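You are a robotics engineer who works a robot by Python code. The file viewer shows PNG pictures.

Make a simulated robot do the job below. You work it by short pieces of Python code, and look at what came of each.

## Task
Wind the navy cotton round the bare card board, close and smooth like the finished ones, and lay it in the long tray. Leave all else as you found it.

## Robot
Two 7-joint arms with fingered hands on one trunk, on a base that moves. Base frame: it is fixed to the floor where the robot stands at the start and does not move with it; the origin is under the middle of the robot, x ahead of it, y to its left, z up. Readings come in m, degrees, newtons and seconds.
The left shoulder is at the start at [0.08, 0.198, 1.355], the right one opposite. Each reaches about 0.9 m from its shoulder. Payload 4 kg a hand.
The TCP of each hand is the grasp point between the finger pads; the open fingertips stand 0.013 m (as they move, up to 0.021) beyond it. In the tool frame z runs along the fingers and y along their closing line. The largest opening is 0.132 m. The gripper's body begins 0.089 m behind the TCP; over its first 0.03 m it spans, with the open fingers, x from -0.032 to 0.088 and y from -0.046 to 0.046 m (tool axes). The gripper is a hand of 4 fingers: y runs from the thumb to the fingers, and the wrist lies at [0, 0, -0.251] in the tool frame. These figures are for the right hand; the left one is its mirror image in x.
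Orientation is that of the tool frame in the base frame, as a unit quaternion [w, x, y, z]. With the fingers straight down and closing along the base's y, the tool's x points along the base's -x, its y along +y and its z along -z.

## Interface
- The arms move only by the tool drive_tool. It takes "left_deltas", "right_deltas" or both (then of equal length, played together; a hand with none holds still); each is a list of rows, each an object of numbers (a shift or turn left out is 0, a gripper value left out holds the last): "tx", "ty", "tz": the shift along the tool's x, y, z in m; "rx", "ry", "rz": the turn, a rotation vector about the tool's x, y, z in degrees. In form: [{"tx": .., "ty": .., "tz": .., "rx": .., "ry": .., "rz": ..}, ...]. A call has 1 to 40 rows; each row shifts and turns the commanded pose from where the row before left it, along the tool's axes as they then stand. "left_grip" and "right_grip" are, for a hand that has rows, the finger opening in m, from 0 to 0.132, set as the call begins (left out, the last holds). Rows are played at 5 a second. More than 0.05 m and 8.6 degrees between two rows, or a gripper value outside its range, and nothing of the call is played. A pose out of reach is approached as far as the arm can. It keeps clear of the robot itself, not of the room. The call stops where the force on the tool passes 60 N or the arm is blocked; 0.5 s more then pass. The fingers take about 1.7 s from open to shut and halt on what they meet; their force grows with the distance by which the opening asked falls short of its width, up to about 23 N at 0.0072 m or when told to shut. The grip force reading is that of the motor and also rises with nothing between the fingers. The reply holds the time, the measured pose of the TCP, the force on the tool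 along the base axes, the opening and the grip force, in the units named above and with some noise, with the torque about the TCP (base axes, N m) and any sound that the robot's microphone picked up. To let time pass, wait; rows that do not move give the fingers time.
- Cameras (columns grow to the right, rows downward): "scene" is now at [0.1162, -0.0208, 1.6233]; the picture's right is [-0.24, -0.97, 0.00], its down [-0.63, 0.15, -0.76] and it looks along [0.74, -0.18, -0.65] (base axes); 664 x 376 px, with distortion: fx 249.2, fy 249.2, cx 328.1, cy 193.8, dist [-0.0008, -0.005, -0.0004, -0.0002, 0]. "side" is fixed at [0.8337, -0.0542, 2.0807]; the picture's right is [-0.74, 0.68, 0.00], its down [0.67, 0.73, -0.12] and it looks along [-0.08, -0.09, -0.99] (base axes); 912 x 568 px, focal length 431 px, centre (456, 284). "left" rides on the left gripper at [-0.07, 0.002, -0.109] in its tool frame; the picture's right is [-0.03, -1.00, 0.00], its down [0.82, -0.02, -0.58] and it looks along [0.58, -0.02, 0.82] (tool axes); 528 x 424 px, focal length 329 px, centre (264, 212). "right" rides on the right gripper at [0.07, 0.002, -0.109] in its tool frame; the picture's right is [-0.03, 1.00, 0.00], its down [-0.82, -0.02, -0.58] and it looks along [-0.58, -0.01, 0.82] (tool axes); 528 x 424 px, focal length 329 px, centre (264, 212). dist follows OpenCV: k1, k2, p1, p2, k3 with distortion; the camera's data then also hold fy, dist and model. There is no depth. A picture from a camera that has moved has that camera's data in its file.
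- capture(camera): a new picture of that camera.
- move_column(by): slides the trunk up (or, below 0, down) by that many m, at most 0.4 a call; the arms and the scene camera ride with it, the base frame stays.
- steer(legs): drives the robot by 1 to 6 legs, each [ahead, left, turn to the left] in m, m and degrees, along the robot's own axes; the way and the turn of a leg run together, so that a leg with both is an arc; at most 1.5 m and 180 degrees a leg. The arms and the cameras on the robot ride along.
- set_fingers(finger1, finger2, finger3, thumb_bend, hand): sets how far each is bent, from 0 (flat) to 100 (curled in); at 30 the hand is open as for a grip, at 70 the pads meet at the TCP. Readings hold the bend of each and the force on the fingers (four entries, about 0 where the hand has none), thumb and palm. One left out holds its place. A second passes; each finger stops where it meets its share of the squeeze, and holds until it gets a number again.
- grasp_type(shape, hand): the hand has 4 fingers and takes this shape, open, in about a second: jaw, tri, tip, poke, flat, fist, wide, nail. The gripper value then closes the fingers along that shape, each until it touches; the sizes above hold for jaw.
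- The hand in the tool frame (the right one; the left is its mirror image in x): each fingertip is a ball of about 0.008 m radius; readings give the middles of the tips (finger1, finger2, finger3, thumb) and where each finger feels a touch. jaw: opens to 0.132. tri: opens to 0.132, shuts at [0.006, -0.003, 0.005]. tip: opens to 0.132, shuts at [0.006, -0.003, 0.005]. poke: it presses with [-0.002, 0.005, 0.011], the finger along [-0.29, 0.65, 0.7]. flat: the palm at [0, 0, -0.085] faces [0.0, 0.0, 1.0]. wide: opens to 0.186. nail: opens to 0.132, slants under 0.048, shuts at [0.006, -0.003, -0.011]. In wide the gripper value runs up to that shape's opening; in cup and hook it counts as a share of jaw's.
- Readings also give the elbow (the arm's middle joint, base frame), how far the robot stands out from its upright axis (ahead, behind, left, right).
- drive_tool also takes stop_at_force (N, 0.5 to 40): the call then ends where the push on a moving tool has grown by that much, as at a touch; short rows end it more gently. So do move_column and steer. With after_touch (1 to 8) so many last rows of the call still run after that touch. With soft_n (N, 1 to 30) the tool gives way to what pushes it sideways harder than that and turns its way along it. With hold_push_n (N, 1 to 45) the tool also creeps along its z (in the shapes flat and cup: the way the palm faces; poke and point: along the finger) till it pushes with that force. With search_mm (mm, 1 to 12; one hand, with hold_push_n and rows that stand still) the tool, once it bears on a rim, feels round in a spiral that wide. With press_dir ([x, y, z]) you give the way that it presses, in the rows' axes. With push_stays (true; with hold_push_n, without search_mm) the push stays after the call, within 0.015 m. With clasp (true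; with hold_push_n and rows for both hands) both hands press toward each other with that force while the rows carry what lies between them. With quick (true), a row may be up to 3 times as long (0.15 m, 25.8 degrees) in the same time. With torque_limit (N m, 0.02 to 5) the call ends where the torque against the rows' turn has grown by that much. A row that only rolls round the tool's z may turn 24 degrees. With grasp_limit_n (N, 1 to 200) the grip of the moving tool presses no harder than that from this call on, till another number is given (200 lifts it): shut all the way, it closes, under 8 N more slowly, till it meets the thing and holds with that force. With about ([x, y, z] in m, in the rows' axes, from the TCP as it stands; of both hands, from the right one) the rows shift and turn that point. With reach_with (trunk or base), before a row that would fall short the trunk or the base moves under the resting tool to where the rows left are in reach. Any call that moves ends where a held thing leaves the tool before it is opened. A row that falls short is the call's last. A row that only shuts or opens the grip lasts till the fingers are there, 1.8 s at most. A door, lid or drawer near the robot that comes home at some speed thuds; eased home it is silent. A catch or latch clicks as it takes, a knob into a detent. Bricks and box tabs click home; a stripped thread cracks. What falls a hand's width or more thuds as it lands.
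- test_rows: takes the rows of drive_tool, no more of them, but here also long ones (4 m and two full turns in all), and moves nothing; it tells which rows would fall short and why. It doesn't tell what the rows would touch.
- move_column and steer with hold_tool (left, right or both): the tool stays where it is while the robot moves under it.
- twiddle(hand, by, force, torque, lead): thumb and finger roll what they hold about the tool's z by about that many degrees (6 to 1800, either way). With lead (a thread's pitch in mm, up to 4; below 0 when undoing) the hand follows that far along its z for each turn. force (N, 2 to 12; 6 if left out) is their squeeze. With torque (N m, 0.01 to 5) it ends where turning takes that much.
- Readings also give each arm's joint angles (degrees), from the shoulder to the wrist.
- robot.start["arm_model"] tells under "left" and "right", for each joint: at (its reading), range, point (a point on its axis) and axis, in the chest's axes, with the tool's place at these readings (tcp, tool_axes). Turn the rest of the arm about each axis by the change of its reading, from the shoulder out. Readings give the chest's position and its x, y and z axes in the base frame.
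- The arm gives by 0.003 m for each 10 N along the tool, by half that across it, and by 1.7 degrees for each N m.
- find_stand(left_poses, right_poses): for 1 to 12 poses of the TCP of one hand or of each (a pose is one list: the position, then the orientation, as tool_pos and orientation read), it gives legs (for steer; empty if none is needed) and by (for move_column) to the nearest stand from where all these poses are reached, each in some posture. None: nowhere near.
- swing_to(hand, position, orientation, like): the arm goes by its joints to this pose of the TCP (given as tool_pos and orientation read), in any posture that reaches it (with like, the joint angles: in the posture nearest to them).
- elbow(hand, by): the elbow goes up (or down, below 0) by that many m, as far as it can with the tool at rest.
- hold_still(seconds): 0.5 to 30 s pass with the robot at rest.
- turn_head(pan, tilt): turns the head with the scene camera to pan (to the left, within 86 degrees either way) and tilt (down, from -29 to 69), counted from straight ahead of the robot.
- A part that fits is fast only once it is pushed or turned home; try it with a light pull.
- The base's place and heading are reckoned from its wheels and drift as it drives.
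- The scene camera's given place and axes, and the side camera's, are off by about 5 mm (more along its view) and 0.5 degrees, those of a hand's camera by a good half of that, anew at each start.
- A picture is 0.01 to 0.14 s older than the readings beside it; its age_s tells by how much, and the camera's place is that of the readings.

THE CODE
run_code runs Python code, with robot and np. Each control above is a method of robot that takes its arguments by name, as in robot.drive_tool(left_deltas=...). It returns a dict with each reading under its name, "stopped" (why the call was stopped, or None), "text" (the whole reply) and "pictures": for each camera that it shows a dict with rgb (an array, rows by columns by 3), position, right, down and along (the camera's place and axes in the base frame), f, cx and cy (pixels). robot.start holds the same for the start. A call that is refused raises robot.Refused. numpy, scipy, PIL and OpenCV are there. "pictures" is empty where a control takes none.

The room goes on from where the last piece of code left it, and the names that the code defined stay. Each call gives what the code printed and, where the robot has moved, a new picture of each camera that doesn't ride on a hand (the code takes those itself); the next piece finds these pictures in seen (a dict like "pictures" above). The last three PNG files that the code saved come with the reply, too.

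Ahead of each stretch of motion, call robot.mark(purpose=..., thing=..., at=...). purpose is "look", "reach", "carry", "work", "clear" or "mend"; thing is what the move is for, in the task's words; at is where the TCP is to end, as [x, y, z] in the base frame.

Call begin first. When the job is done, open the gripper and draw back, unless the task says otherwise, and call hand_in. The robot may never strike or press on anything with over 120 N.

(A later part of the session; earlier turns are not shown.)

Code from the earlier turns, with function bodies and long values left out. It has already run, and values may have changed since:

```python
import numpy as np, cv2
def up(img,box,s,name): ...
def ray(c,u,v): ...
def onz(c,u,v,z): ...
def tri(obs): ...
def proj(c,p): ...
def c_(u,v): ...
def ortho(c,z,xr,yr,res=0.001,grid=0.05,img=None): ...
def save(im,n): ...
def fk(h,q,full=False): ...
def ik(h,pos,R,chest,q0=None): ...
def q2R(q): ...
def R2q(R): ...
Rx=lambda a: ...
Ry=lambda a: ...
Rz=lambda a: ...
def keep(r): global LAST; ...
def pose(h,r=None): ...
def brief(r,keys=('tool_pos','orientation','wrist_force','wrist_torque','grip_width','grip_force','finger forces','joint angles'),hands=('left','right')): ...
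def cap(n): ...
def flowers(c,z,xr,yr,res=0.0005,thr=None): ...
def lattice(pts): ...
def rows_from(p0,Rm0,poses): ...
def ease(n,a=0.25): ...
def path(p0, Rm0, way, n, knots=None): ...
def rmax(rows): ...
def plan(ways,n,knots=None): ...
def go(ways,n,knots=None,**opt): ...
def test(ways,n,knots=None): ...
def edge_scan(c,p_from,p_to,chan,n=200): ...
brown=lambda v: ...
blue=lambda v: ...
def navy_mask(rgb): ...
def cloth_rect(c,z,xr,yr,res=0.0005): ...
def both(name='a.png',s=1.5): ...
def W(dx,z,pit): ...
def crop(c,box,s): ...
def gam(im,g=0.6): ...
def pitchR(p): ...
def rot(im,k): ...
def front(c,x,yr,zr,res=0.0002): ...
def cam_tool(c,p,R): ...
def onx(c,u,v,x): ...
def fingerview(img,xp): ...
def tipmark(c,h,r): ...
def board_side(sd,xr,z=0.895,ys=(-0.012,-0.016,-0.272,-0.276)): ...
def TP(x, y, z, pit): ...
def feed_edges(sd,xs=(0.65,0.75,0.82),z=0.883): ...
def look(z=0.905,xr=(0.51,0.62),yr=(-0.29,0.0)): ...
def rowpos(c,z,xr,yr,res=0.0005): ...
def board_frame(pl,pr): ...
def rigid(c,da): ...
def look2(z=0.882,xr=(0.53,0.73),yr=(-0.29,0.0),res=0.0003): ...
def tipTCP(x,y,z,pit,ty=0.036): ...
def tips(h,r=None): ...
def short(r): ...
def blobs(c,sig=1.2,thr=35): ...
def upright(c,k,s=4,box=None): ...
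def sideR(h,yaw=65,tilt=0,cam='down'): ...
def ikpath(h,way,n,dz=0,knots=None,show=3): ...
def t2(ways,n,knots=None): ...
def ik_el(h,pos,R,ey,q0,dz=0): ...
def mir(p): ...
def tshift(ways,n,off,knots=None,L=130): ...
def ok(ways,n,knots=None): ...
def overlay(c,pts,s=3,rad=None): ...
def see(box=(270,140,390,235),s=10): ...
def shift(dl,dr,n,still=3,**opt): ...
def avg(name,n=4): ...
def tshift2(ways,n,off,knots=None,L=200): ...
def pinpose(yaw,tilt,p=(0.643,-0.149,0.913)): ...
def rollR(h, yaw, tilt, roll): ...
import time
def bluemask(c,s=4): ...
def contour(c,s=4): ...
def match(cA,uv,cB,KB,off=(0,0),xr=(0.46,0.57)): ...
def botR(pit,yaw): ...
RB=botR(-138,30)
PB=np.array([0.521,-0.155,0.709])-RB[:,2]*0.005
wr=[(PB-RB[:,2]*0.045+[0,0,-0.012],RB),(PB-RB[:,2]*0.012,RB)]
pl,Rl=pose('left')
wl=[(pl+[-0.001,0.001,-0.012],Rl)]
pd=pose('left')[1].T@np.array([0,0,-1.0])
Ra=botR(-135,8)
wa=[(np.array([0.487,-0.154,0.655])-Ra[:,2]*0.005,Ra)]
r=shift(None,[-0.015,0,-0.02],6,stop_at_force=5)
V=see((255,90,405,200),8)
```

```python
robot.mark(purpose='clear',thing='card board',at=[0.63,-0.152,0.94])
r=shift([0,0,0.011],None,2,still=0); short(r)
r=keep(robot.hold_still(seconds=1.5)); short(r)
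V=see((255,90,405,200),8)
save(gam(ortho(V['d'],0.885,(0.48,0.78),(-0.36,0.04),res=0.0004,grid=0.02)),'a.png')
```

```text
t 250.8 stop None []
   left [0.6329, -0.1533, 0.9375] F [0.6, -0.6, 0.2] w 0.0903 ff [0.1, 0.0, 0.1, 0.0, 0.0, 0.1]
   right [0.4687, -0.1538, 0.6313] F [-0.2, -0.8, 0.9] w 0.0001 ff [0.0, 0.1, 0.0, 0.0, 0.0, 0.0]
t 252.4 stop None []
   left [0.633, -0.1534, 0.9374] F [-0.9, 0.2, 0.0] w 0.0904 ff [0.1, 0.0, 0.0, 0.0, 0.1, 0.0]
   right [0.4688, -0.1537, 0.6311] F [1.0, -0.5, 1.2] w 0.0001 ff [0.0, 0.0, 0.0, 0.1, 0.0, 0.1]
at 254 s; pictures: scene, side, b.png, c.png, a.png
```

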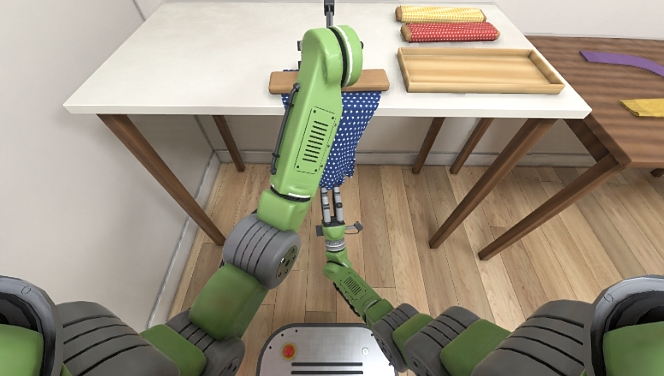

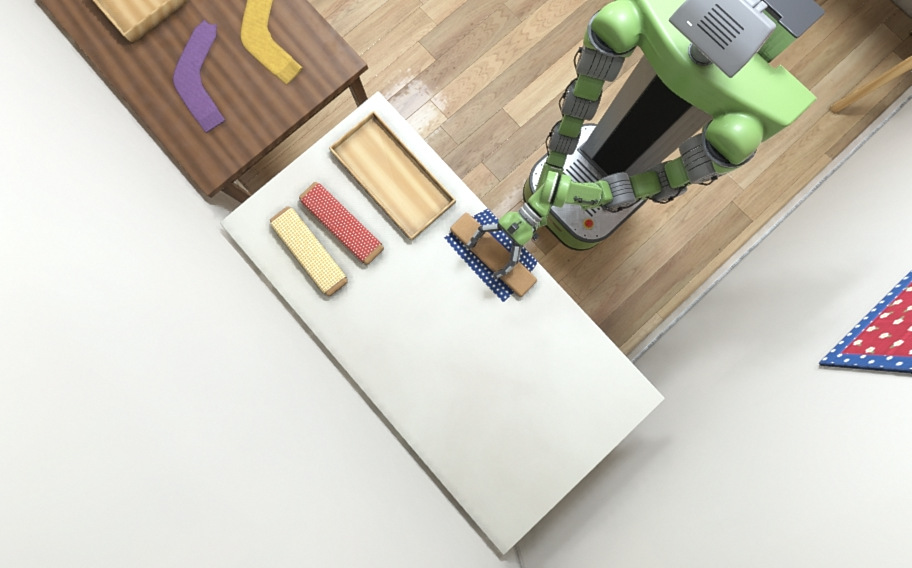

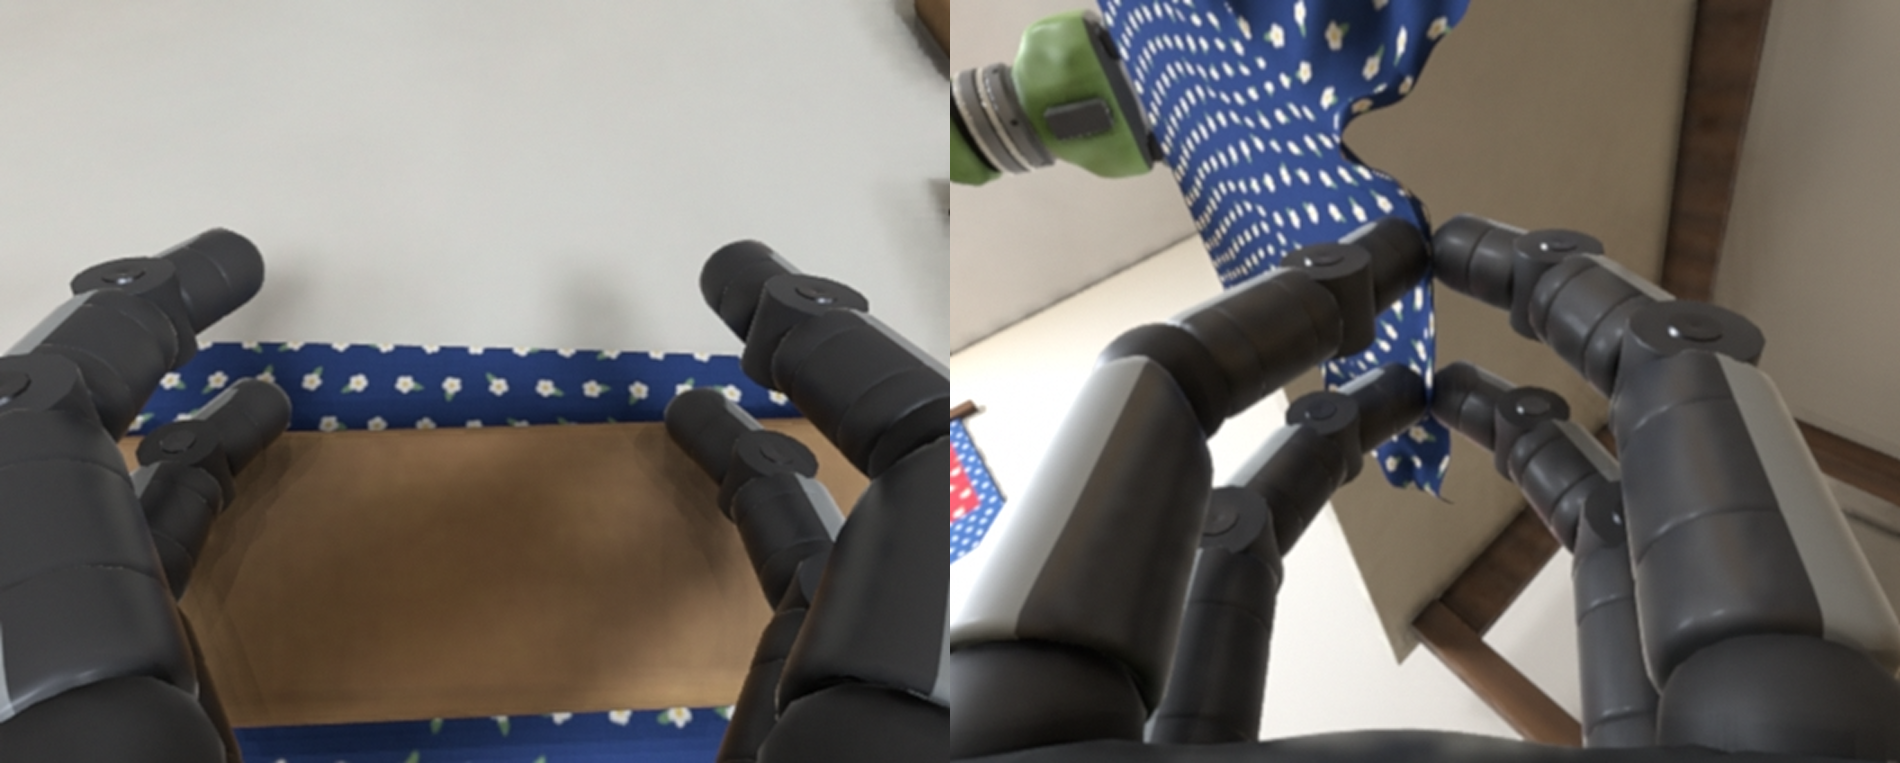

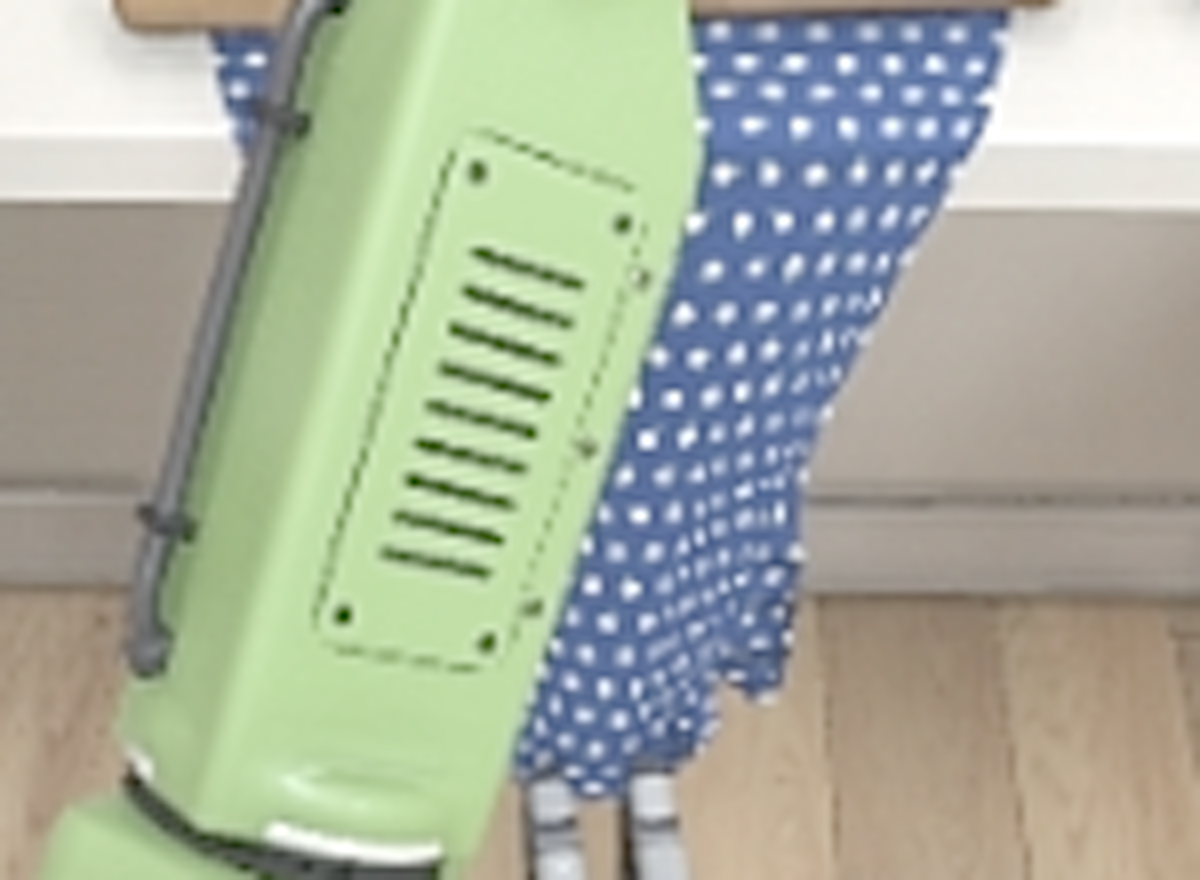

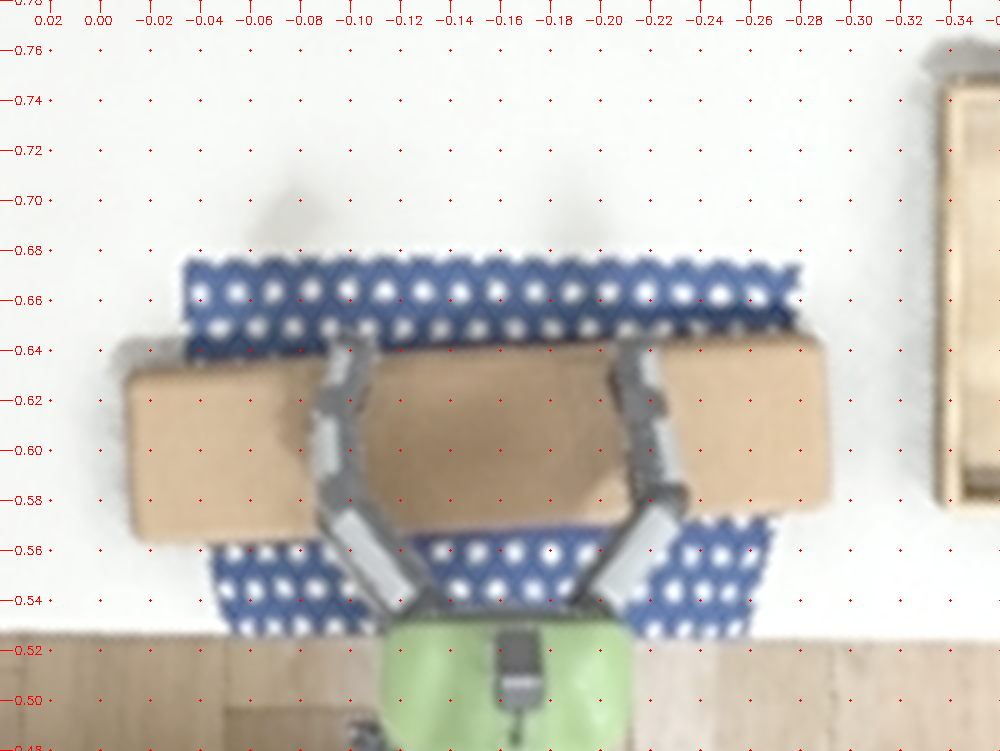

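```python
robot.mark(purpose='clear',thing='navy cotton',at=[0.478,-0.154,0.643])
r=shift(None,[0.008,0,0.010],2,still=0)
r=keep(robot.drive_tool(right_deltas=[{}]*2,right_grip=0.055)); short(r)
V=see((255,90,405,200),8)
save(front(V['s'],0.518,(-0.29,-0.01),(0.58,0.92),0.0004),'a.png')
```

```text
t 256.0 stop None []
   left [0.6331, -0.1534, 0.9374] F [-0.1, 0.1, -0.2] w 0.0904 ff [0.0, 0.1, 0.0, 0.0, 0.0, 0.0]
   right [0.4764, -0.1541, 0.6411] F [0.6, 1.3, -0.5] w 0.0545 ff [0.0, 0.0, 0.0, 0.0, 0.0, 0.0]
at 257 s; pictures: scene, side, b.png, c.png, a.png
```

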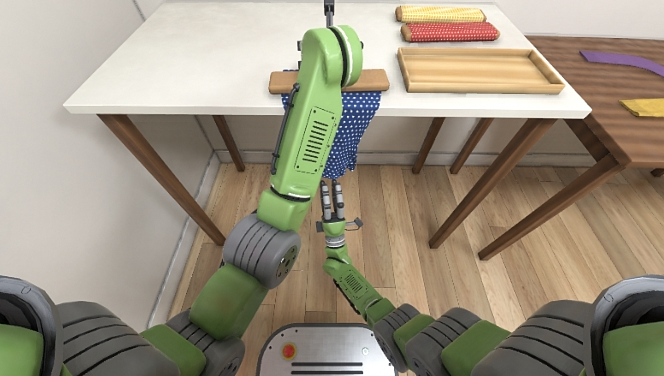

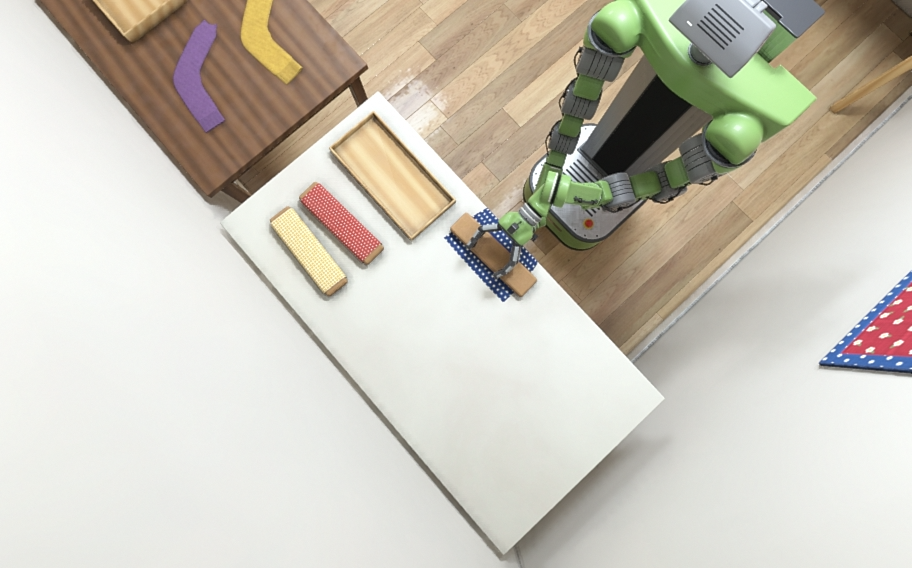

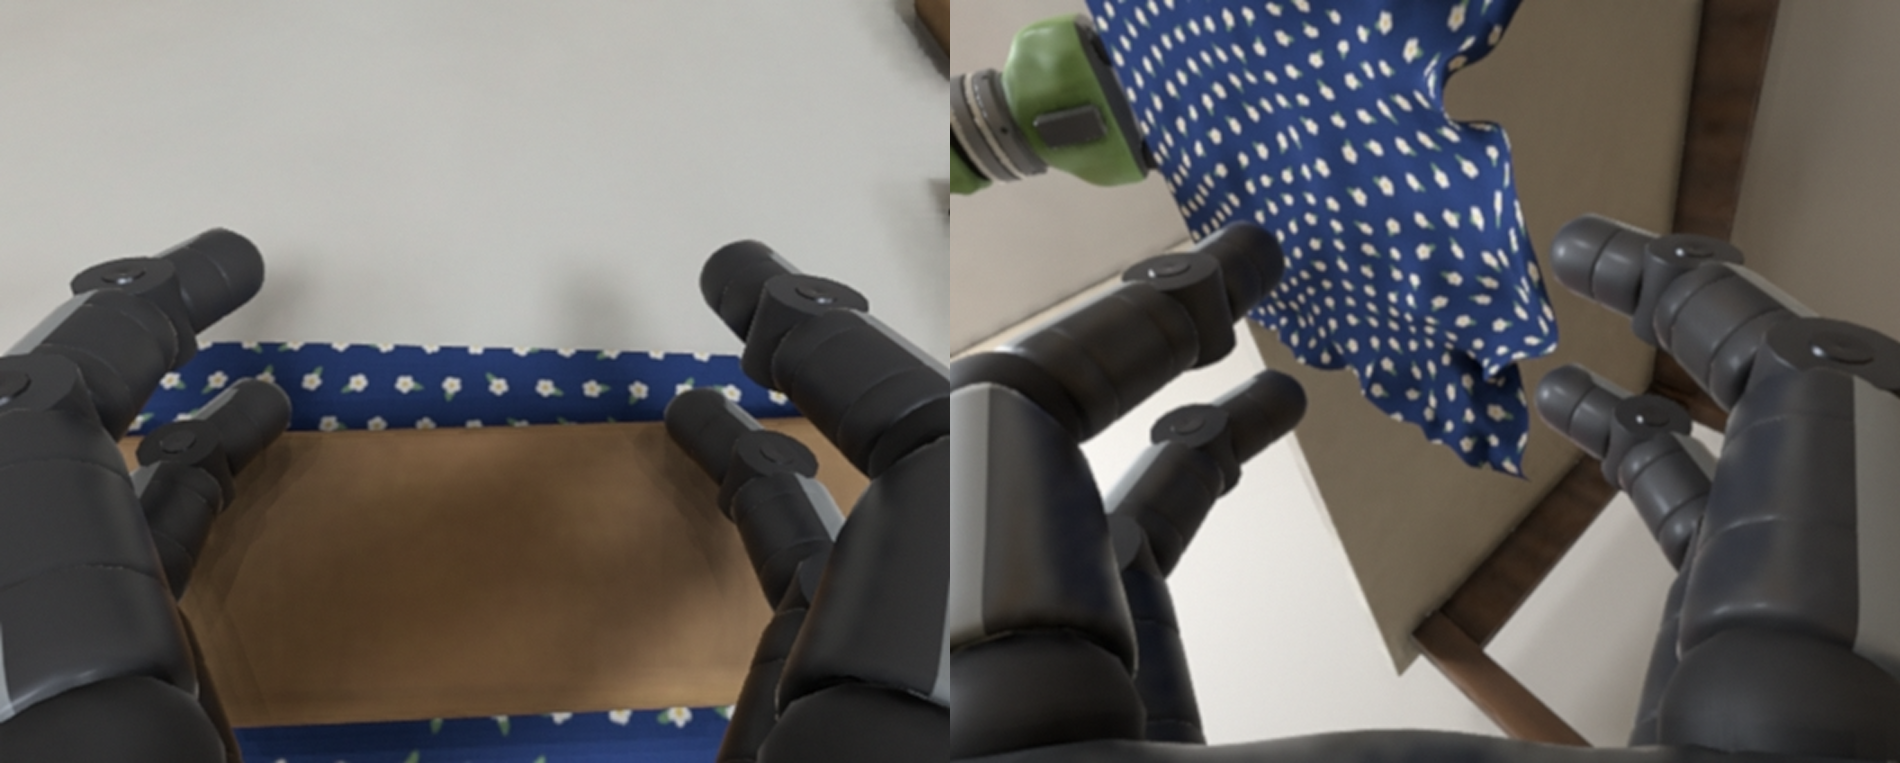

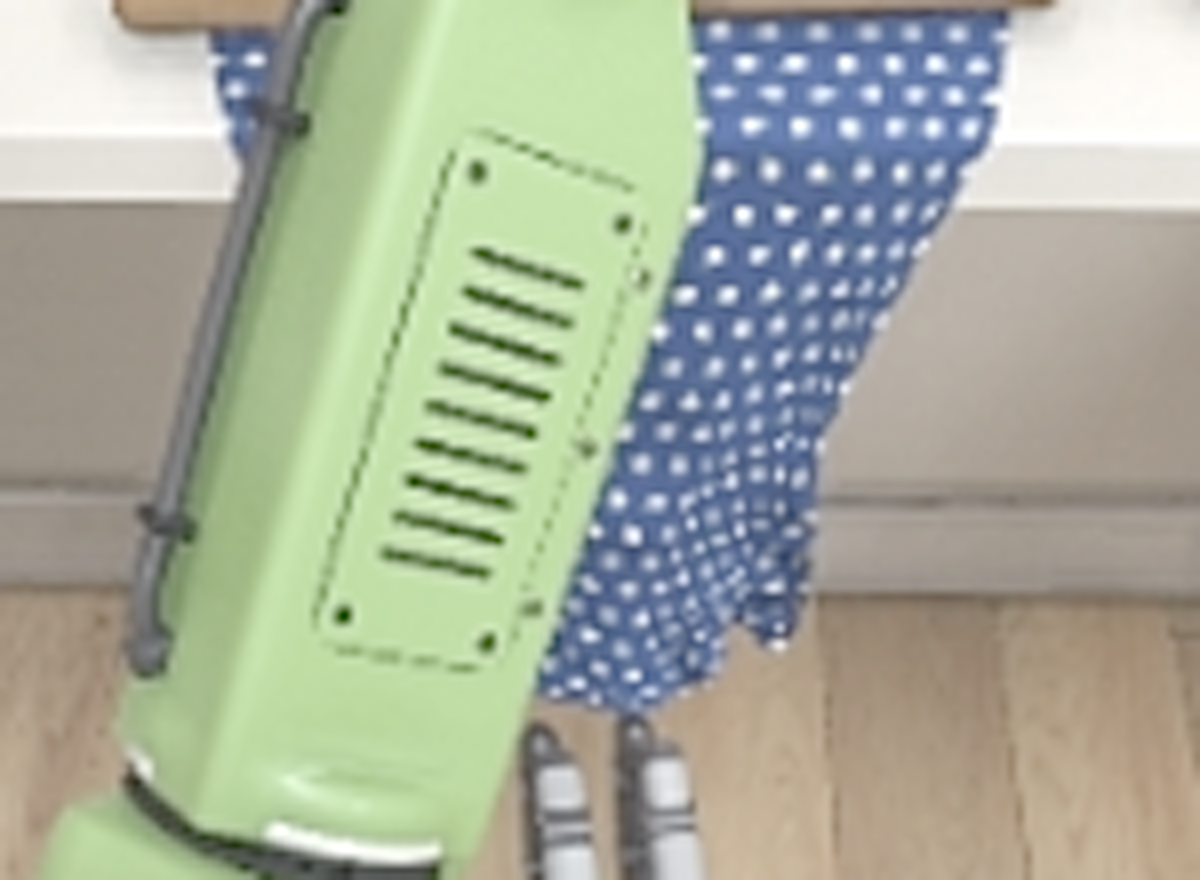

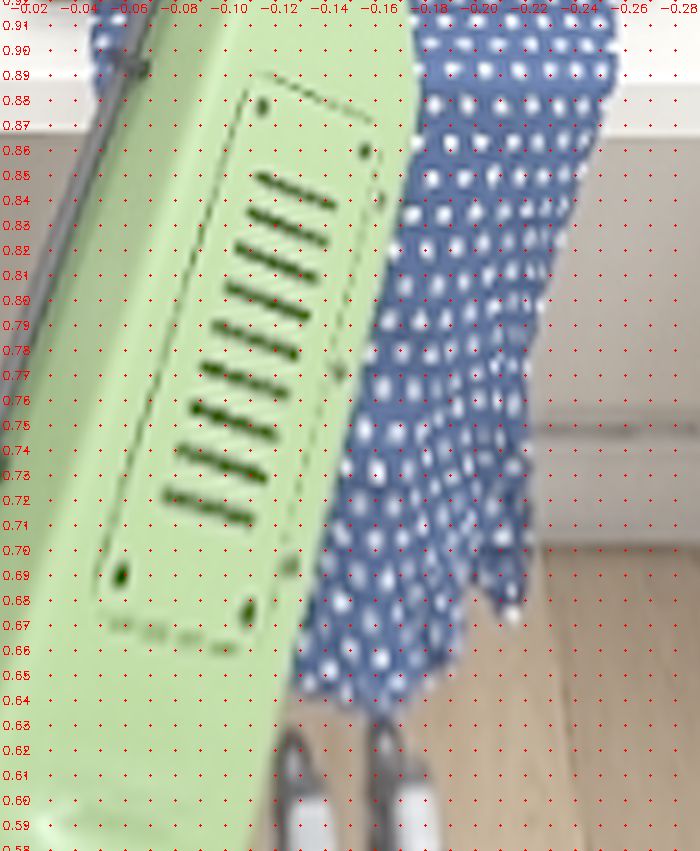

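```python
import importlib
for m in ('numba','matplotlib','scipy.sparse'):
    try: importlib.import_module(m);print(m,'ok')
    except Exception as e: print(m,e)
import os;print(os.cpu_count())
S3=avg('scene',3);R3=avg('right',3)
save(gam(cv2.resize(R3['rgb'][0:300,60:360],None,fx=4.5,fy=4.5,interpolation=cv2.INTER_CUBIC),0.65),'a.png')
save(front(R3,0.515,(-0.26,-0.04),(0.60,0.89),0.00022),'b.png')
```

```text
numba No module named 'numba'
matplotlib No module named 'matplotlib'
scipy.sparse ok
2
at 257 s; pictures: a.png, b.png
```

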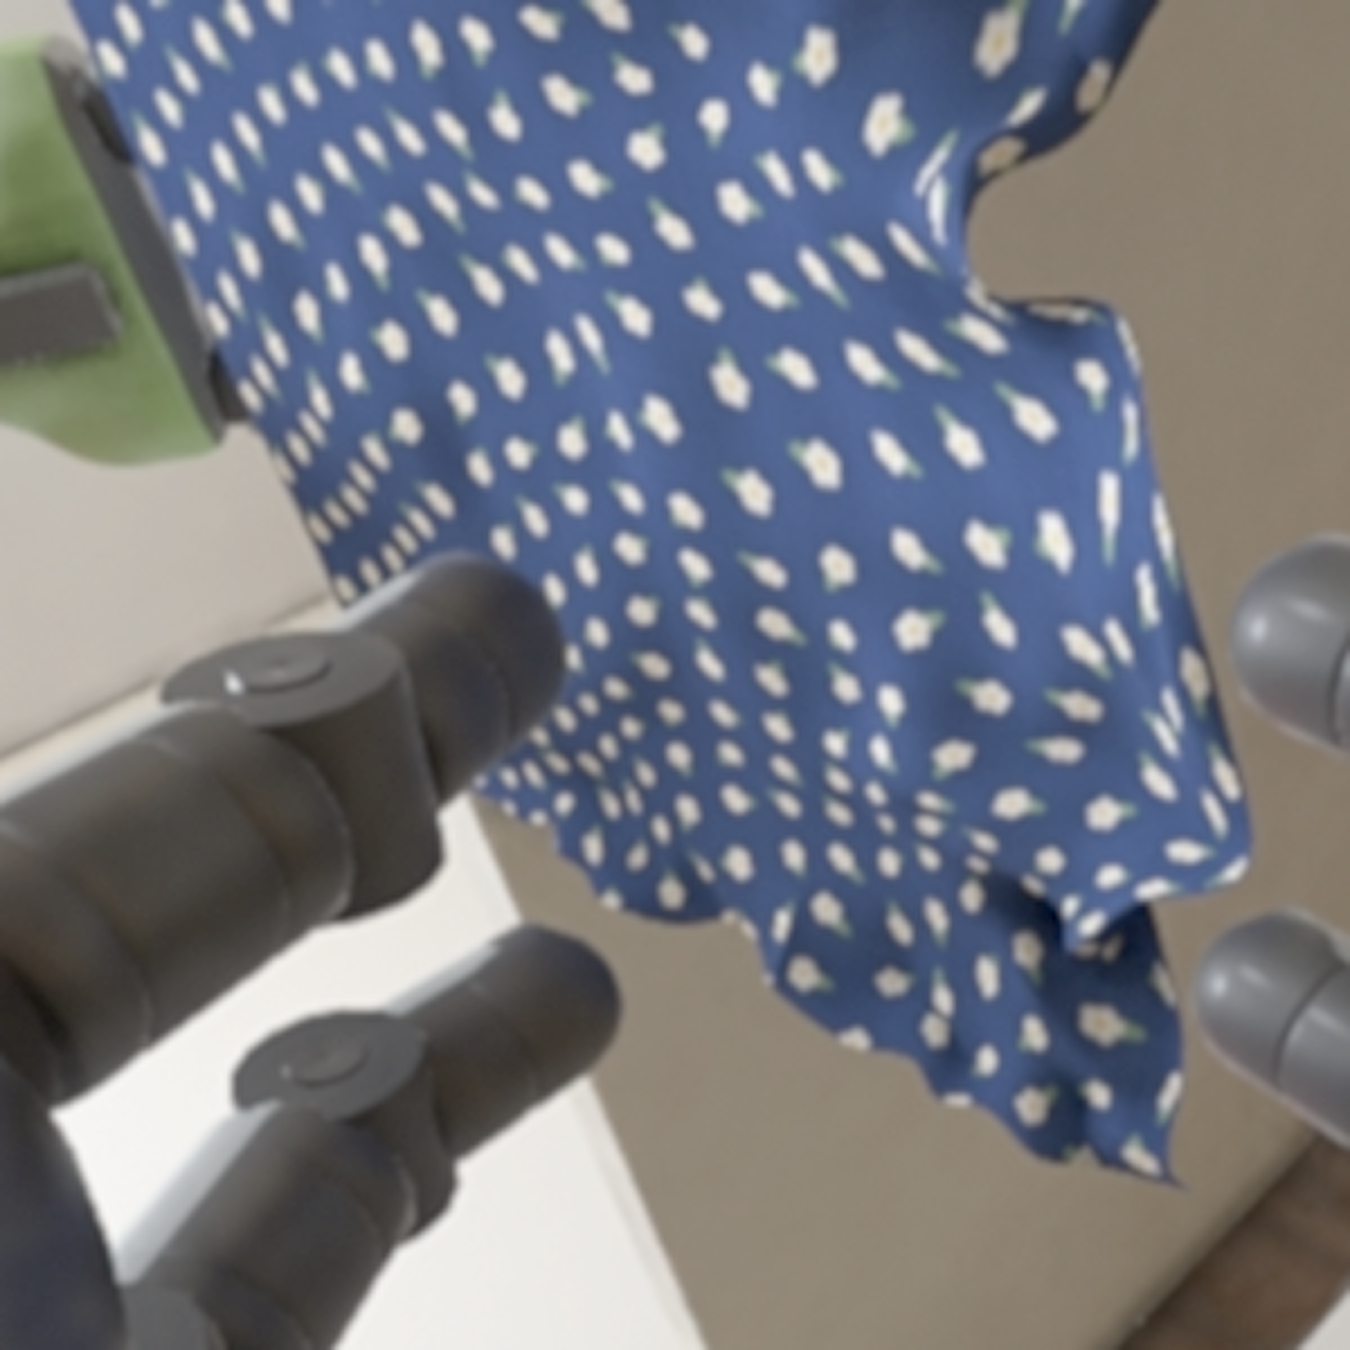

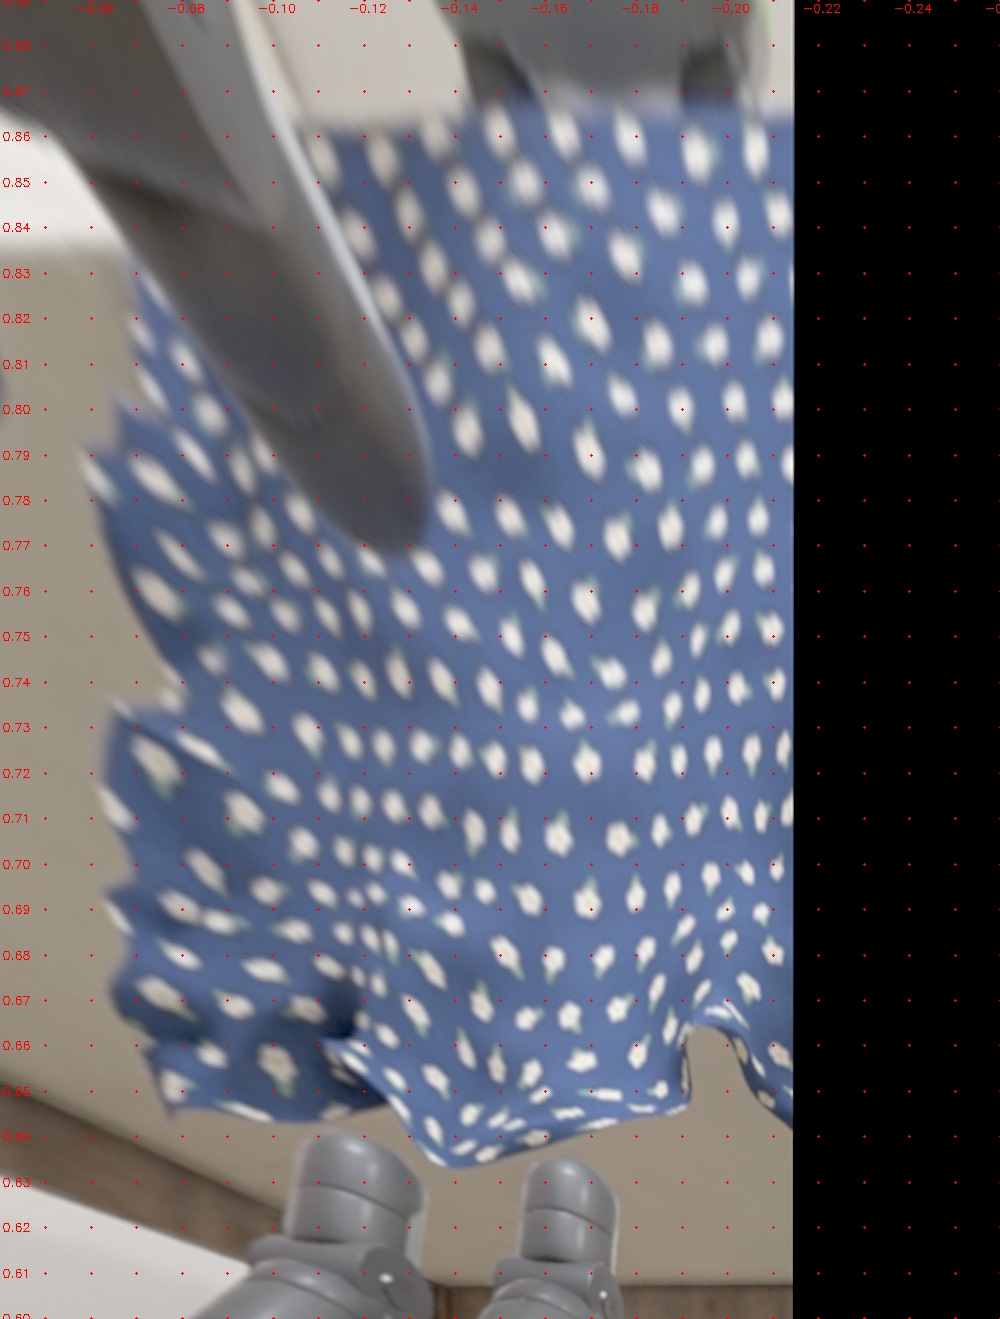

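```python
class Sim:
    def __init__(s,topo='x',ft=0.2,fc=0.2,fd=1.0,k=300.,kd=1.0,nu=25,nv=15):
        s.nu,s.nv=nu,nv;s.U,s.W=np.meshgrid(np.linspace(0,0.435,nu),np.linspace(-0.123,0.123,nv),indexing='ij')
        I=np.arange(nu*nv).reshape(nu,nv);E=[];T=[]
        for i in range(nu):
            for j in range(nv):
                if i<nu-1:E.append((I[i,j],I[i+1,j]));T.append(0)
                if j<nv-1:E.append((I[i,j],I[i,j+1]));T.append(0)
                if i<nu-1 and j<nv-1:
                    if topo in('x','one') or (topo=='alt' and (i+j)%2==0):E.append((I[i,j],I[i+1,j+1]));T.append(1)
                    if topo=='x' or (topo=='alt' and (i+j)%2==1):E.append((I[i+1,j],I[i,j+1]));T.append(1)
        s.E=np.array(E);T=np.array(T);s.I=I
        s.X=np.stack([s.U.ravel(),s.W.ravel()],1);s.L0=s.len();s.r=s.L0.copy()
        s.k=np.where(T,k*kd,k);s.ft=np.where(T,ft*fd,ft);s.fc=np.where(T,fc*fd,fc);s.top=I[:6].ravel()
    def len(s): return np.linalg.norm(s.X[s.E[:,1]]-s.X[s.E[:,0]],axis=1)
    def setshape(s,a,b):
        us=s.U[:,0];bb=np.interp((us[1:]+us[:-1])/2,*b);u=np.r_[0,np.cumsum(bb*np.diff(us))];aa=np.interp(us,*a)
        s.X=np.stack([np.repeat(u,s.nv),(s.W*aa[:,None]).ravel()],1);s.r=np.minimum(s.len(),s.L0)
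    def run(s,hold=(),target=None,steps=1500,anchor=None,settle=300,Fmax=None):
        hold=np.array(hold,int);N=len(s.X);V=np.zeros_like(s.X);X0=s.X[hold].copy();m=8*s.k.max()*0.6;e0,e1=s.E.T;out=None;al=0
        for t in range(steps+settle):
            if len(hold):
                if not(Fmax and out is not None and np.abs(out).max()>Fmax): al=min(1,al+1/steps)
                s.X[hold]=X0+(target-X0)*al
            D=s.X[e1]-s.X[e0];L=np.hypot(D[:,0],D[:,1])+1e-9
            s.r=np.clip(np.clip(s.r,L-s.ft/s.k,L+s.fc/s.k),0.15*s.L0,s.L0)
            f=(s.k*(L-s.r)/L)[:,None]*D
            F=np.stack([np.bincount(e0,f[:,c],N)-np.bincount(e1,f[:,c],N) for c in(0,1)],1)
            V=V*0.95+F/m;V[hold]=0;Ft=F[s.top,0].sum();V[s.top]=0
            if anchor and Ft>anchor: s.X[s.top,0]+=(Ft-anchor)/(s.nv*s.k.max()*2)
            s.X+=V
            if len(hold): h2=len(hold)//2;out=np.array([F[hold[:h2]].sum(0),F[hold[h2:]].sum(0)])
        return out,Ft
    def stats(s):
        P=s.X.reshape(s.nu,s.nv,2);w=(P[:,-1,1]-P[:,0,1]);l=P[-1,:,0]-P[0,:,0]
        d1=P[1:,1:]-P[:-1,:-1];d2=P[:-1,1:]-P[1:,:-1];A=0.5*(d1[...,0]*d2[...,1]-d1[...,1]*d2[...,0]).sum()/0.435/0.246
        return 'area %.2f  widths %s  lengths %s'%(A,np.round(w[[8,11,14,17,20,24]]*1000).astype(int),np.round(l[[0,3,7,11,14]]*1000).astype(int))
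    def img(s):
        im=np.full((480,290,3),255,np.uint8);P=(s.X-[s.X[0,0],0])*1000+[15,145]
        for (a,b),q in zip(s.E,s.r/s.L0): cv2.line(im,tuple(P[a,::-1].astype(int).tolist()),tuple(P[b,::-1].astype(int).tolist()),(int(np.clip((1-q)*500,0,255)),0,120),1)
        return im
import copy
A0=([0,0.08,0.15,0.22,0.30,0.435],[1,0.99,0.93,0.87,0.83,0.8]);B0=([0,0.17,0.21,0.30,0.37,0.435],[1,1,0.68,0.66,0.6,0.4])
ims=[];SIMS={}
t0=time.time()
for name,kw in dict(x=dict(topo='x'),xs=dict(topo='x',fd=0.4),xa=dict(topo='x',fc=0.07),alt=dict(topo='alt'),alta=dict(topo='alt',fc=0.07),one=dict(topo='one')).items():
    s=Sim(**kw);s.setshape(A0,B0);s.run(steps=0);a=s.stats()
    h=s.I[23,[6,8]];tg=s.X[h].copy();tg[:,0]=0.409
    o=s.run(h,tg,4000);s.run(steps=0,settle=600);print(name,a,'\n    ->',s.stats(),'F',np.round(o[1],2));ims.append(s.img());SIMS[name]=s
save(np.hstack(ims),'a.png');print(time.time()-t0)
```

```text
x area 0.71  widths [230 219 210 204 201 197]  lengths [340 340 340 340 340] 
    -> area 0.74  widths [229 208 190 179 176 188]  lengths [353 365 393 365 353] F 5.86
xs area 0.71  widths [230 219 210 204 201 197]  lengths [340 340 340 340 340] 
    -> area 0.76  widths [231 218 207 195 184 186]  lengths [354 367 397 367 354] F 4.35
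xa area 0.71  widths [230 219 210 204 201 197]  lengths [340 340 340 340 340] 
    -> area 0.69  widths [222 189 159 148 156 170]  lengths [357 368 395 368 357] F 4.94
alt area 0.71  widths [230 219 210 204 201 197]  lengths [340 340 340 340 340] 
    -> area 0.75  widths [230 217 206 196 184 189]  lengths [352 362 390 362 352] F 4.51
alta area 0.71  widths [230 219 210 204 201 197]  lengths [340 340 340 340 340] 
    -> area 0.72  widths [227 207 181 173 169 165]  lengths [353 360 392 360 353] F 4.0
one area 0.71  widths [230 219 210 204 201 197]  lengths [340 340 340 340 341] 
    -> area 0.77  widths [231 215 206 200 190 190]  lengths [371 370 392 363 347] F 3.7
7.032743215560913
at 257 s; pictures: a.png
```

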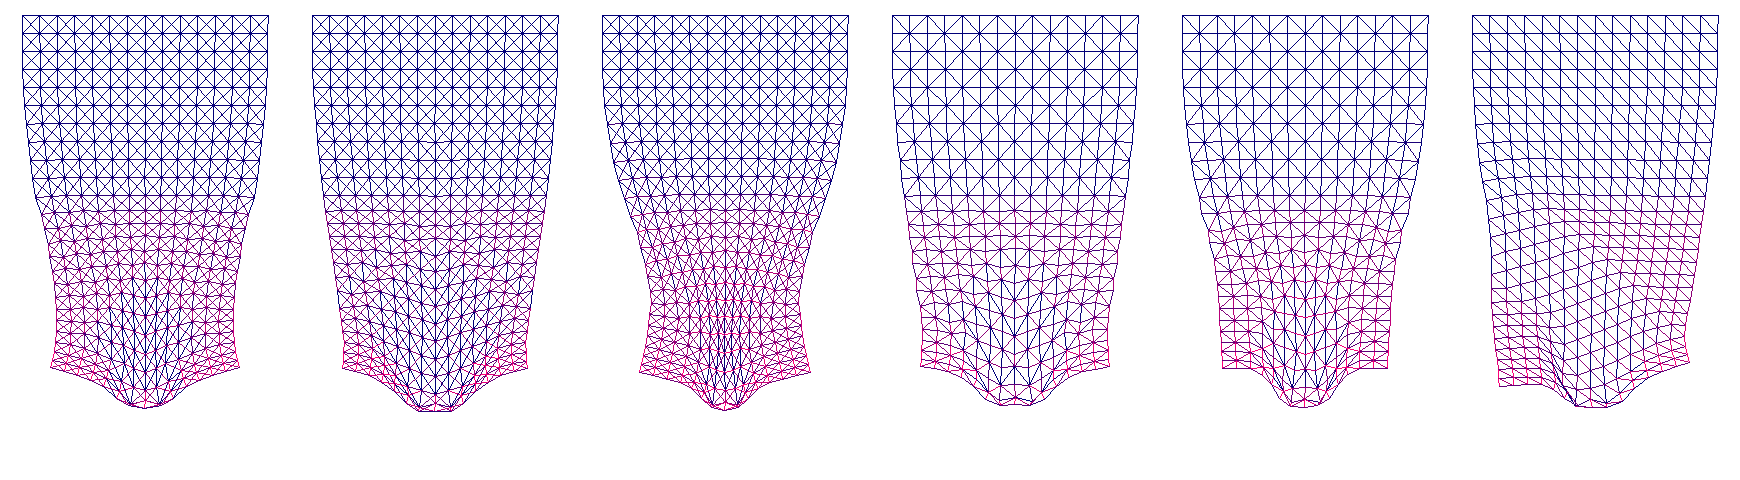

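```python
def mk(**kw):
    s=Sim(**kw);s.setshape(A0,B0);s.run(steps=0)
    h=s.I[23,[6,8]];tg=s.X[h].copy();tg[:,0]=0.409
    o=s.run(h,tg,6000,settle=600);s.run(steps=0,settle=600);return s,o[1]
MOD={}
for name,kw in dict(xa=dict(topo='x',ft=0.06,fc=0.02,k=200),alta=dict(topo='alt',ft=0.08,fc=0.015,k=200),xb=dict(topo='x',ft=0.075,fc=0.015,fd=0.5,k=200)).items():
    s,F=mk(**kw);MOD[name]=s;print(name,s.stats(),round(F,2))
def side(s,rows,half,down,anchor,steps=4000,j=1,Fmax=None):
    h=np.r_[s.I[rows,j],s.I[rows,s.nv-1-j]];tg=s.X[h].copy();n=len(rows)
    tg[:n,1]=-half;tg[n:,1]=half;tg[:,0]+=down
    o=s.run(h,tg,steps,anchor=anchor,settle=500,Fmax=Fmax);s.run(steps=0,settle=400);return np.round(np.abs(o[0][0]),1)
def near(s,u):  # two rows about 36 mm apart, the lower one given
    P=s.X.reshape(s.nu,s.nv,2)[:,1,0];return [int(np.argmin(np.abs(P-(P[u]-0.036)))),u]
t0=time.time();ims=[]
for name,s0 in MOD.items():
    for A in (1.2,2.5,5):
        s=copy.deepcopy(s0);F=side(s,[23],0.106,0.09,A);print(name,'corner A',A,s.stats(),F)
        if name=='xa': ims.append(s.img())
save(np.hstack([MOD['xa'].img()]+ims),'a.png');print(time.time()-t0)
```

```text
xa area 0.69  widths [221 184 151 138 148 166]  lengths [360 373 402 373 360] 1.71
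alta area 0.68  widths [218 188 164 155 150 147]  lengths [355 362 397 362 355] 1.6
xb area 0.68  widths [219 186 161 148 144 142]  lengths [356 367 401 367 356] 1.59
xa corner A 1.2 area 0.71  widths [220 183 152 141 163 213]  lengths [382 388 387 388 382] [0.6 0.9]
xa corner A 2.5 area 0.73  widths [217 177 143 145 170 212]  lengths [405 405 398 405 405] [1.2 1.2]
xa corner A 5 area 0.73  widths [213 174 149 152 169 204]  lengths [413 409 402 409 413] [2.5 1.8]
alta corner A 1.2 area 0.70  widths [217 187 163 152 163 206]  lengths [382 381 374 381 382] [0.6 0.8]
alta corner A 2.5 area 0.72  widths [212 178 148 151 168 197]  lengths [408 401 391 401 408] [1.2 1.2]
alta corner A 5 area 0.72  widths [210 176 149 153 168 194]  lengths [412 405 394 405 412] [1.9 1.4]
xb corner A 1.2 area 0.70  widths [218 185 157 141 163 210]  lengths [384 384 379 384 384] [0.6 0.8]
xb corner A 2.5 area 0.72  widths [213 177 146 147 168 206]  lengths [406 401 393 401 406] [1.3 1.1]
xb corner A 5 area 0.72  widths [210 174 148 152 169 200]  lengths [410 403 396 403 410] [2.1 1.5]
9.618754625320435
at 257 s; pictures: a.png
```

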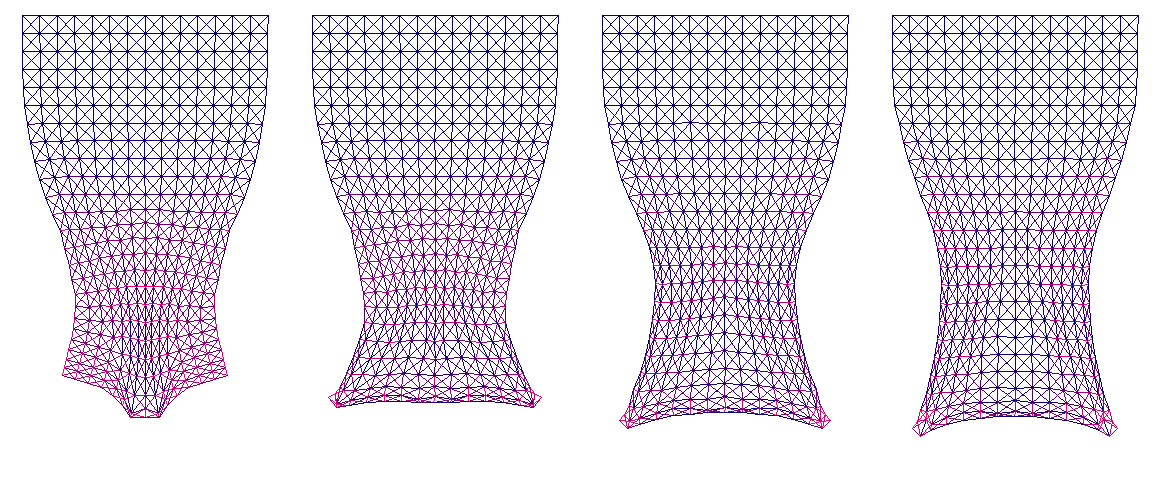

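```python
def seq(s0,steps,A,verbose=False):
    s=copy.deepcopy(s0)
    for u,half,down in steps:
        rows=[u] if u==23 else near(s,u)
        if isinstance(u,tuple): rows=list(u)
        F=side(s,rows,half,down,A,steps=2500)
        if verbose: print('    ',rows,s.stats(),F)
    return s
t0=time.time();ims=[]
plans={'up':[(23,.108,.05),(20,.106,.03),(16,.106,.03),(12,.106,.02)],
       'down':[(12,.106,.01),(16,.106,.02),(20,.106,.03),(23,.108,.04)],
       'down_nopre':[(12,.106,0),(16,.106,0),(20,.106,0),(23,.108,.05)],
       'down2':[(12,.095,.01),(16,.09,.02),(20,.09,.02),(23,.1,.04),(12,.106,.01),(16,.104,.02),(20,.104,.02),(23,.108,.03)]}
for nm,p in plans.items():
    for A in (1.2,2.5):
        s=seq(MOD['xa'],p,A,verbose=(A==2.5 and nm=='down'));print(nm,A,s.stats(),'slid',round(s.X[0,0],3));ims.append(s.img()[:,15:275])
save(np.hstack(ims),'a.png');print(time.time()-t0)
```

```text
up 1.2 area 0.73  widths [224 219 207 194 209 198]  lengths [366 354 334 354 366] slid 0.077
up 2.5 area 0.75  widths [221 215 201 190 211 200]  lengths [379 367 353 367 379] slid 0.048
down 1.2 area 0.71  widths [224 207 193 194 195 219]  lengths [357 349 338 349 357] slid 0.044
     [10, 12] area 0.69  widths [227 216 162 139 148 166]  lengths [345 357 387 357 345] [1.2 1.3]
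     [13, 16] area 0.70  widths [224 211 197 190 173 164]  lengths [348 346 364 346 348] [1.2 1.5]
     [16, 20] area 0.71  widths [220 200 197 199 208 181]  lengths [358 347 351 346 358] [1.2 1.6]
     [23] area 0.73  widths [218 196 190 191 194 217]  lengths [378 369 356 369 378] [0.8 1. ]
down 2.5 area 0.73  widths [218 196 190 191 194 217]  lengths [378 369 356 369 378] slid 0.013
down_nopre 1.2 area 0.70  widths [220 205 185 205 198 219]  lengths [354 346 335 347 354] slid 0.009
down_nopre 2.5 area 0.71  widths [219 199 181 198 193 218]  lengths [362 354 341 354 362] slid 0.0
down2 1.2 area 0.73  widths [221 204 191 198 201 218]  lengths [371 366 354 366 371] slid 0.076
down2 2.5 area 0.75  widths [211 190 177 171 182 215]  lengths [407 399 386 399 407] slid 0.016
34.009947776794434
at 257 s; pictures: none, as the robot has not moved
```

```python
def tipop(s,pts,disp,Fs=1.5,steps=1500,fric=None,free_top=True):
    # fingertips with friction limit Fs drag the nearest nodes
    pts=np.array(pts,float);disp=np.array(disp,float);d=np.linalg.norm(s.X[None]-pts[:,None],axis=2);h=d.argmin(1);good=d.min(1)<0.014;h=h[good];disp=disp[good]
    N=len(s.X);V=np.zeros_like(s.X);m=8*s.k.max()*0.6;e0,e1=s.E.T;A=s.X[h].copy();kt=s.k.max()*2
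    for t in range(steps+700):
        D=s.X[e1]-s.X[e0];L=np.hypot(D[:,0],D[:,1])+1e-9
        s.r=np.clip(np.clip(s.r,L-s.ft/s.k,L+s.fc/s.k),0.15*s.L0,s.L0)
        f=(s.k*(L-s.r)/L)[:,None]*D
        F=np.stack([np.bincount(e0,f[:,c],N)-np.bincount(e1,f[:,c],N) for c in(0,1)],1)
        if t<steps+300:
            if t<steps: A+=disp/steps
            g=kt*(A-s.X[h]);n=np.linalg.norm(g,axis=1,keepdims=True)+1e-9;g*=np.minimum(1,Fs/n);A=s.X[h]+g/kt;np.add.at(F,h,g);last=np.linalg.norm(g,axis=1)
        V=V*0.96+F/m
        if fric is not None:
            n=np.linalg.norm(V,axis=1)+1e-12;V*=np.maximum(0,1-fric/m/n)[:,None]
        s.X+=V
    return np.round(last,1)
def grid(s): return s.X.reshape(s.nu,s.nv,2)
def at(s,u,j): return grid(s)[u,j].copy()
t0=time.time();ims=[]
for name in ('xb','alta'):
    s=copy.deepcopy(MOD[name]);print(name,s.stats())
    # board lengthwise on the middle, both hands drag the side edges at two stations
    for (u1,u2) in ((17,23),(10,16),(14,20),(7,13)):
        fr=np.where((np.abs(s.X[:,1])<0.035)&(s.X[:,0]>s.X[:,0].max()-0.278),1.,0);fr*=1.3/fr.sum()
        P=[at(s,u1,1),at(s,u2,1),at(s,u1,13),at(s,u2,13)];ex=max(0,(u2-u1)*0.0181*0.97-(P[1][0]-P[0][0]))/2
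        hw=min(0.104+P[0][1],0.104+P[1][1]);
        F=tipop(s,P,[(-ex,-hw),(ex,-hw),(-ex,hw),(ex,hw)],fric=fr);print('  A',u1,u2,s.stats(),F)
    ims.append(s.img())
    s=copy.deepcopy(MOD[name])
    for ja,jb in ((7,13),(7,1)):
        for (u1,u2) in ((17,23),(11,17),(14,20)):
            P=[at(s,u1,ja),at(s,u2,ja),at(s,u1,jb),at(s,u2,jb)];sg=np.sign(jb-ja)
            e1_=max(0,(u2-u1)*0.0181*0.97-(P[1][0]-P[0][0]))/2;e2_=max(0,(u2-u1)*0.0181*0.97-(P[3][0]-P[2][0]))/2
            hw=max(0,0.104-max(abs(P[2][1]-P[0][1]),abs(P[3][1]-P[1][1])))
            F=tipop(s,P,[(-e1_,0),(e1_,0),(-e2_,sg*hw),(e2_,sg*hw)]);print('  B',jb,u1,u2,s.stats(),F)
    ims.append(s.img())
save(np.hstack(ims),'a.png');print(time.time()-t0)
```

```text
xb area 0.68  widths [219 186 161 148 144 142]  lengths [356 367 401 367 356]
  A 17 23 area 0.71  widths [218 186 161 193 184 204]  lengths [363 364 373 364 363] [1.  0.7 1.  0.7]
  A 10 16 area 0.72  widths [217 201 184 197 183 204]  lengths [362 364 373 364 362] [0.8 0.8 0.8 0.8]
  A 14 20 area 0.72  widths [217 201 194 184 198 201]  lengths [365 363 372 363 365] [0.9 0.7 0.9 0.7]
  A 7 13 area 0.72  widths [211 195 192 184 198 201]  lengths [365 363 372 363 365] [0.7 0.3 0.7 0.3]
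  B 13 17 23 area 0.67  widths [218 186 161 157 148 151]  lengths [353 360 383 366 361] [0.5 1.  1.2 0.6]
  B 13 11 17 area 0.67  widths [217 187 160 156 147 151]  lengths [349 358 382 366 362] [0.4 0.7 0.7 0.6]
  B 13 14 20 area 0.66  widths [217 186 164 152 152 145]  lengths [346 354 377 361 366] [0.6 0.6 0.8 0.6]
  B 1 17 23 area 0.67  widths [217 187 166 163 155 155]  lengths [357 358 373 354 362] [0.7 0.8 1.  0.6]
  B 1 11 17 area 0.66  widths [217 188 166 164 154 154]  lengths [361 361 373 351 357] [0.5 0.8 0.7 0.6]
  B 1 14 20 area 0.66  widths [216 187 173 159 161 150]  lengths [367 357 369 347 352] [0.6 0.8 0.8 0.6]
alta area 0.68  widths [218 188 164 155 150 147]  lengths [355 362 397 362 355]
  A 17 23 area 0.71  widths [218 188 165 192 182 194]  lengths [356 360 367 360 356] [1.1 0.7 1.1 0.7]
  A 10 16 area 0.70  widths [216 194 174 189 181 194]  lengths [355 359 367 359 355] [0.9 0.8 0.9 0.8]
  A 14 20 area 0.70  widths [216 193 189 179 191 192]  lengths [356 358 366 358 356] [0.8 0.8 0.8 0.8]
  A 7 13 area 0.70  widths [214 192 187 179 190 192]  lengths [355 358 366 358 355] [0.7 0.4 0.7 0.4]
  B 13 17 23 area 0.67  widths [217 188 164 164 152 148]  lengths [350 355 379 362 357] [0.6 0.9 1.1 0.6]
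  B 13 11 17 area 0.67  widths [216 191 162 160 151 148]  lengths [346 353 379 362 358] [0.4 0.8 0.8 0.6]
  B 13 14 20 area 0.66  widths [215 189 165 155 152 139]  lengths [341 348 372 356 363] [0.5 0.6 0.7 0.6]
  B 1 17 23 area 0.66  widths [217 191 167 165 156 147]  lengths [349 353 372 353 359] [0.7 0.9 1.1 0.6]
  B 1 11 17 area 0.66  widths [216 192 164 161 155 145]  lengths [356 357 372 349 352] [0.5 0.8 0.7 0.7]
  B 1 14 20 area 0.65  widths [215 192 171 157 156 136]  lengths [362 351 366 344 348] [0.6 0.7 0.7 0.6]
9.91843581199646
at 257 s; pictures: a.png
```

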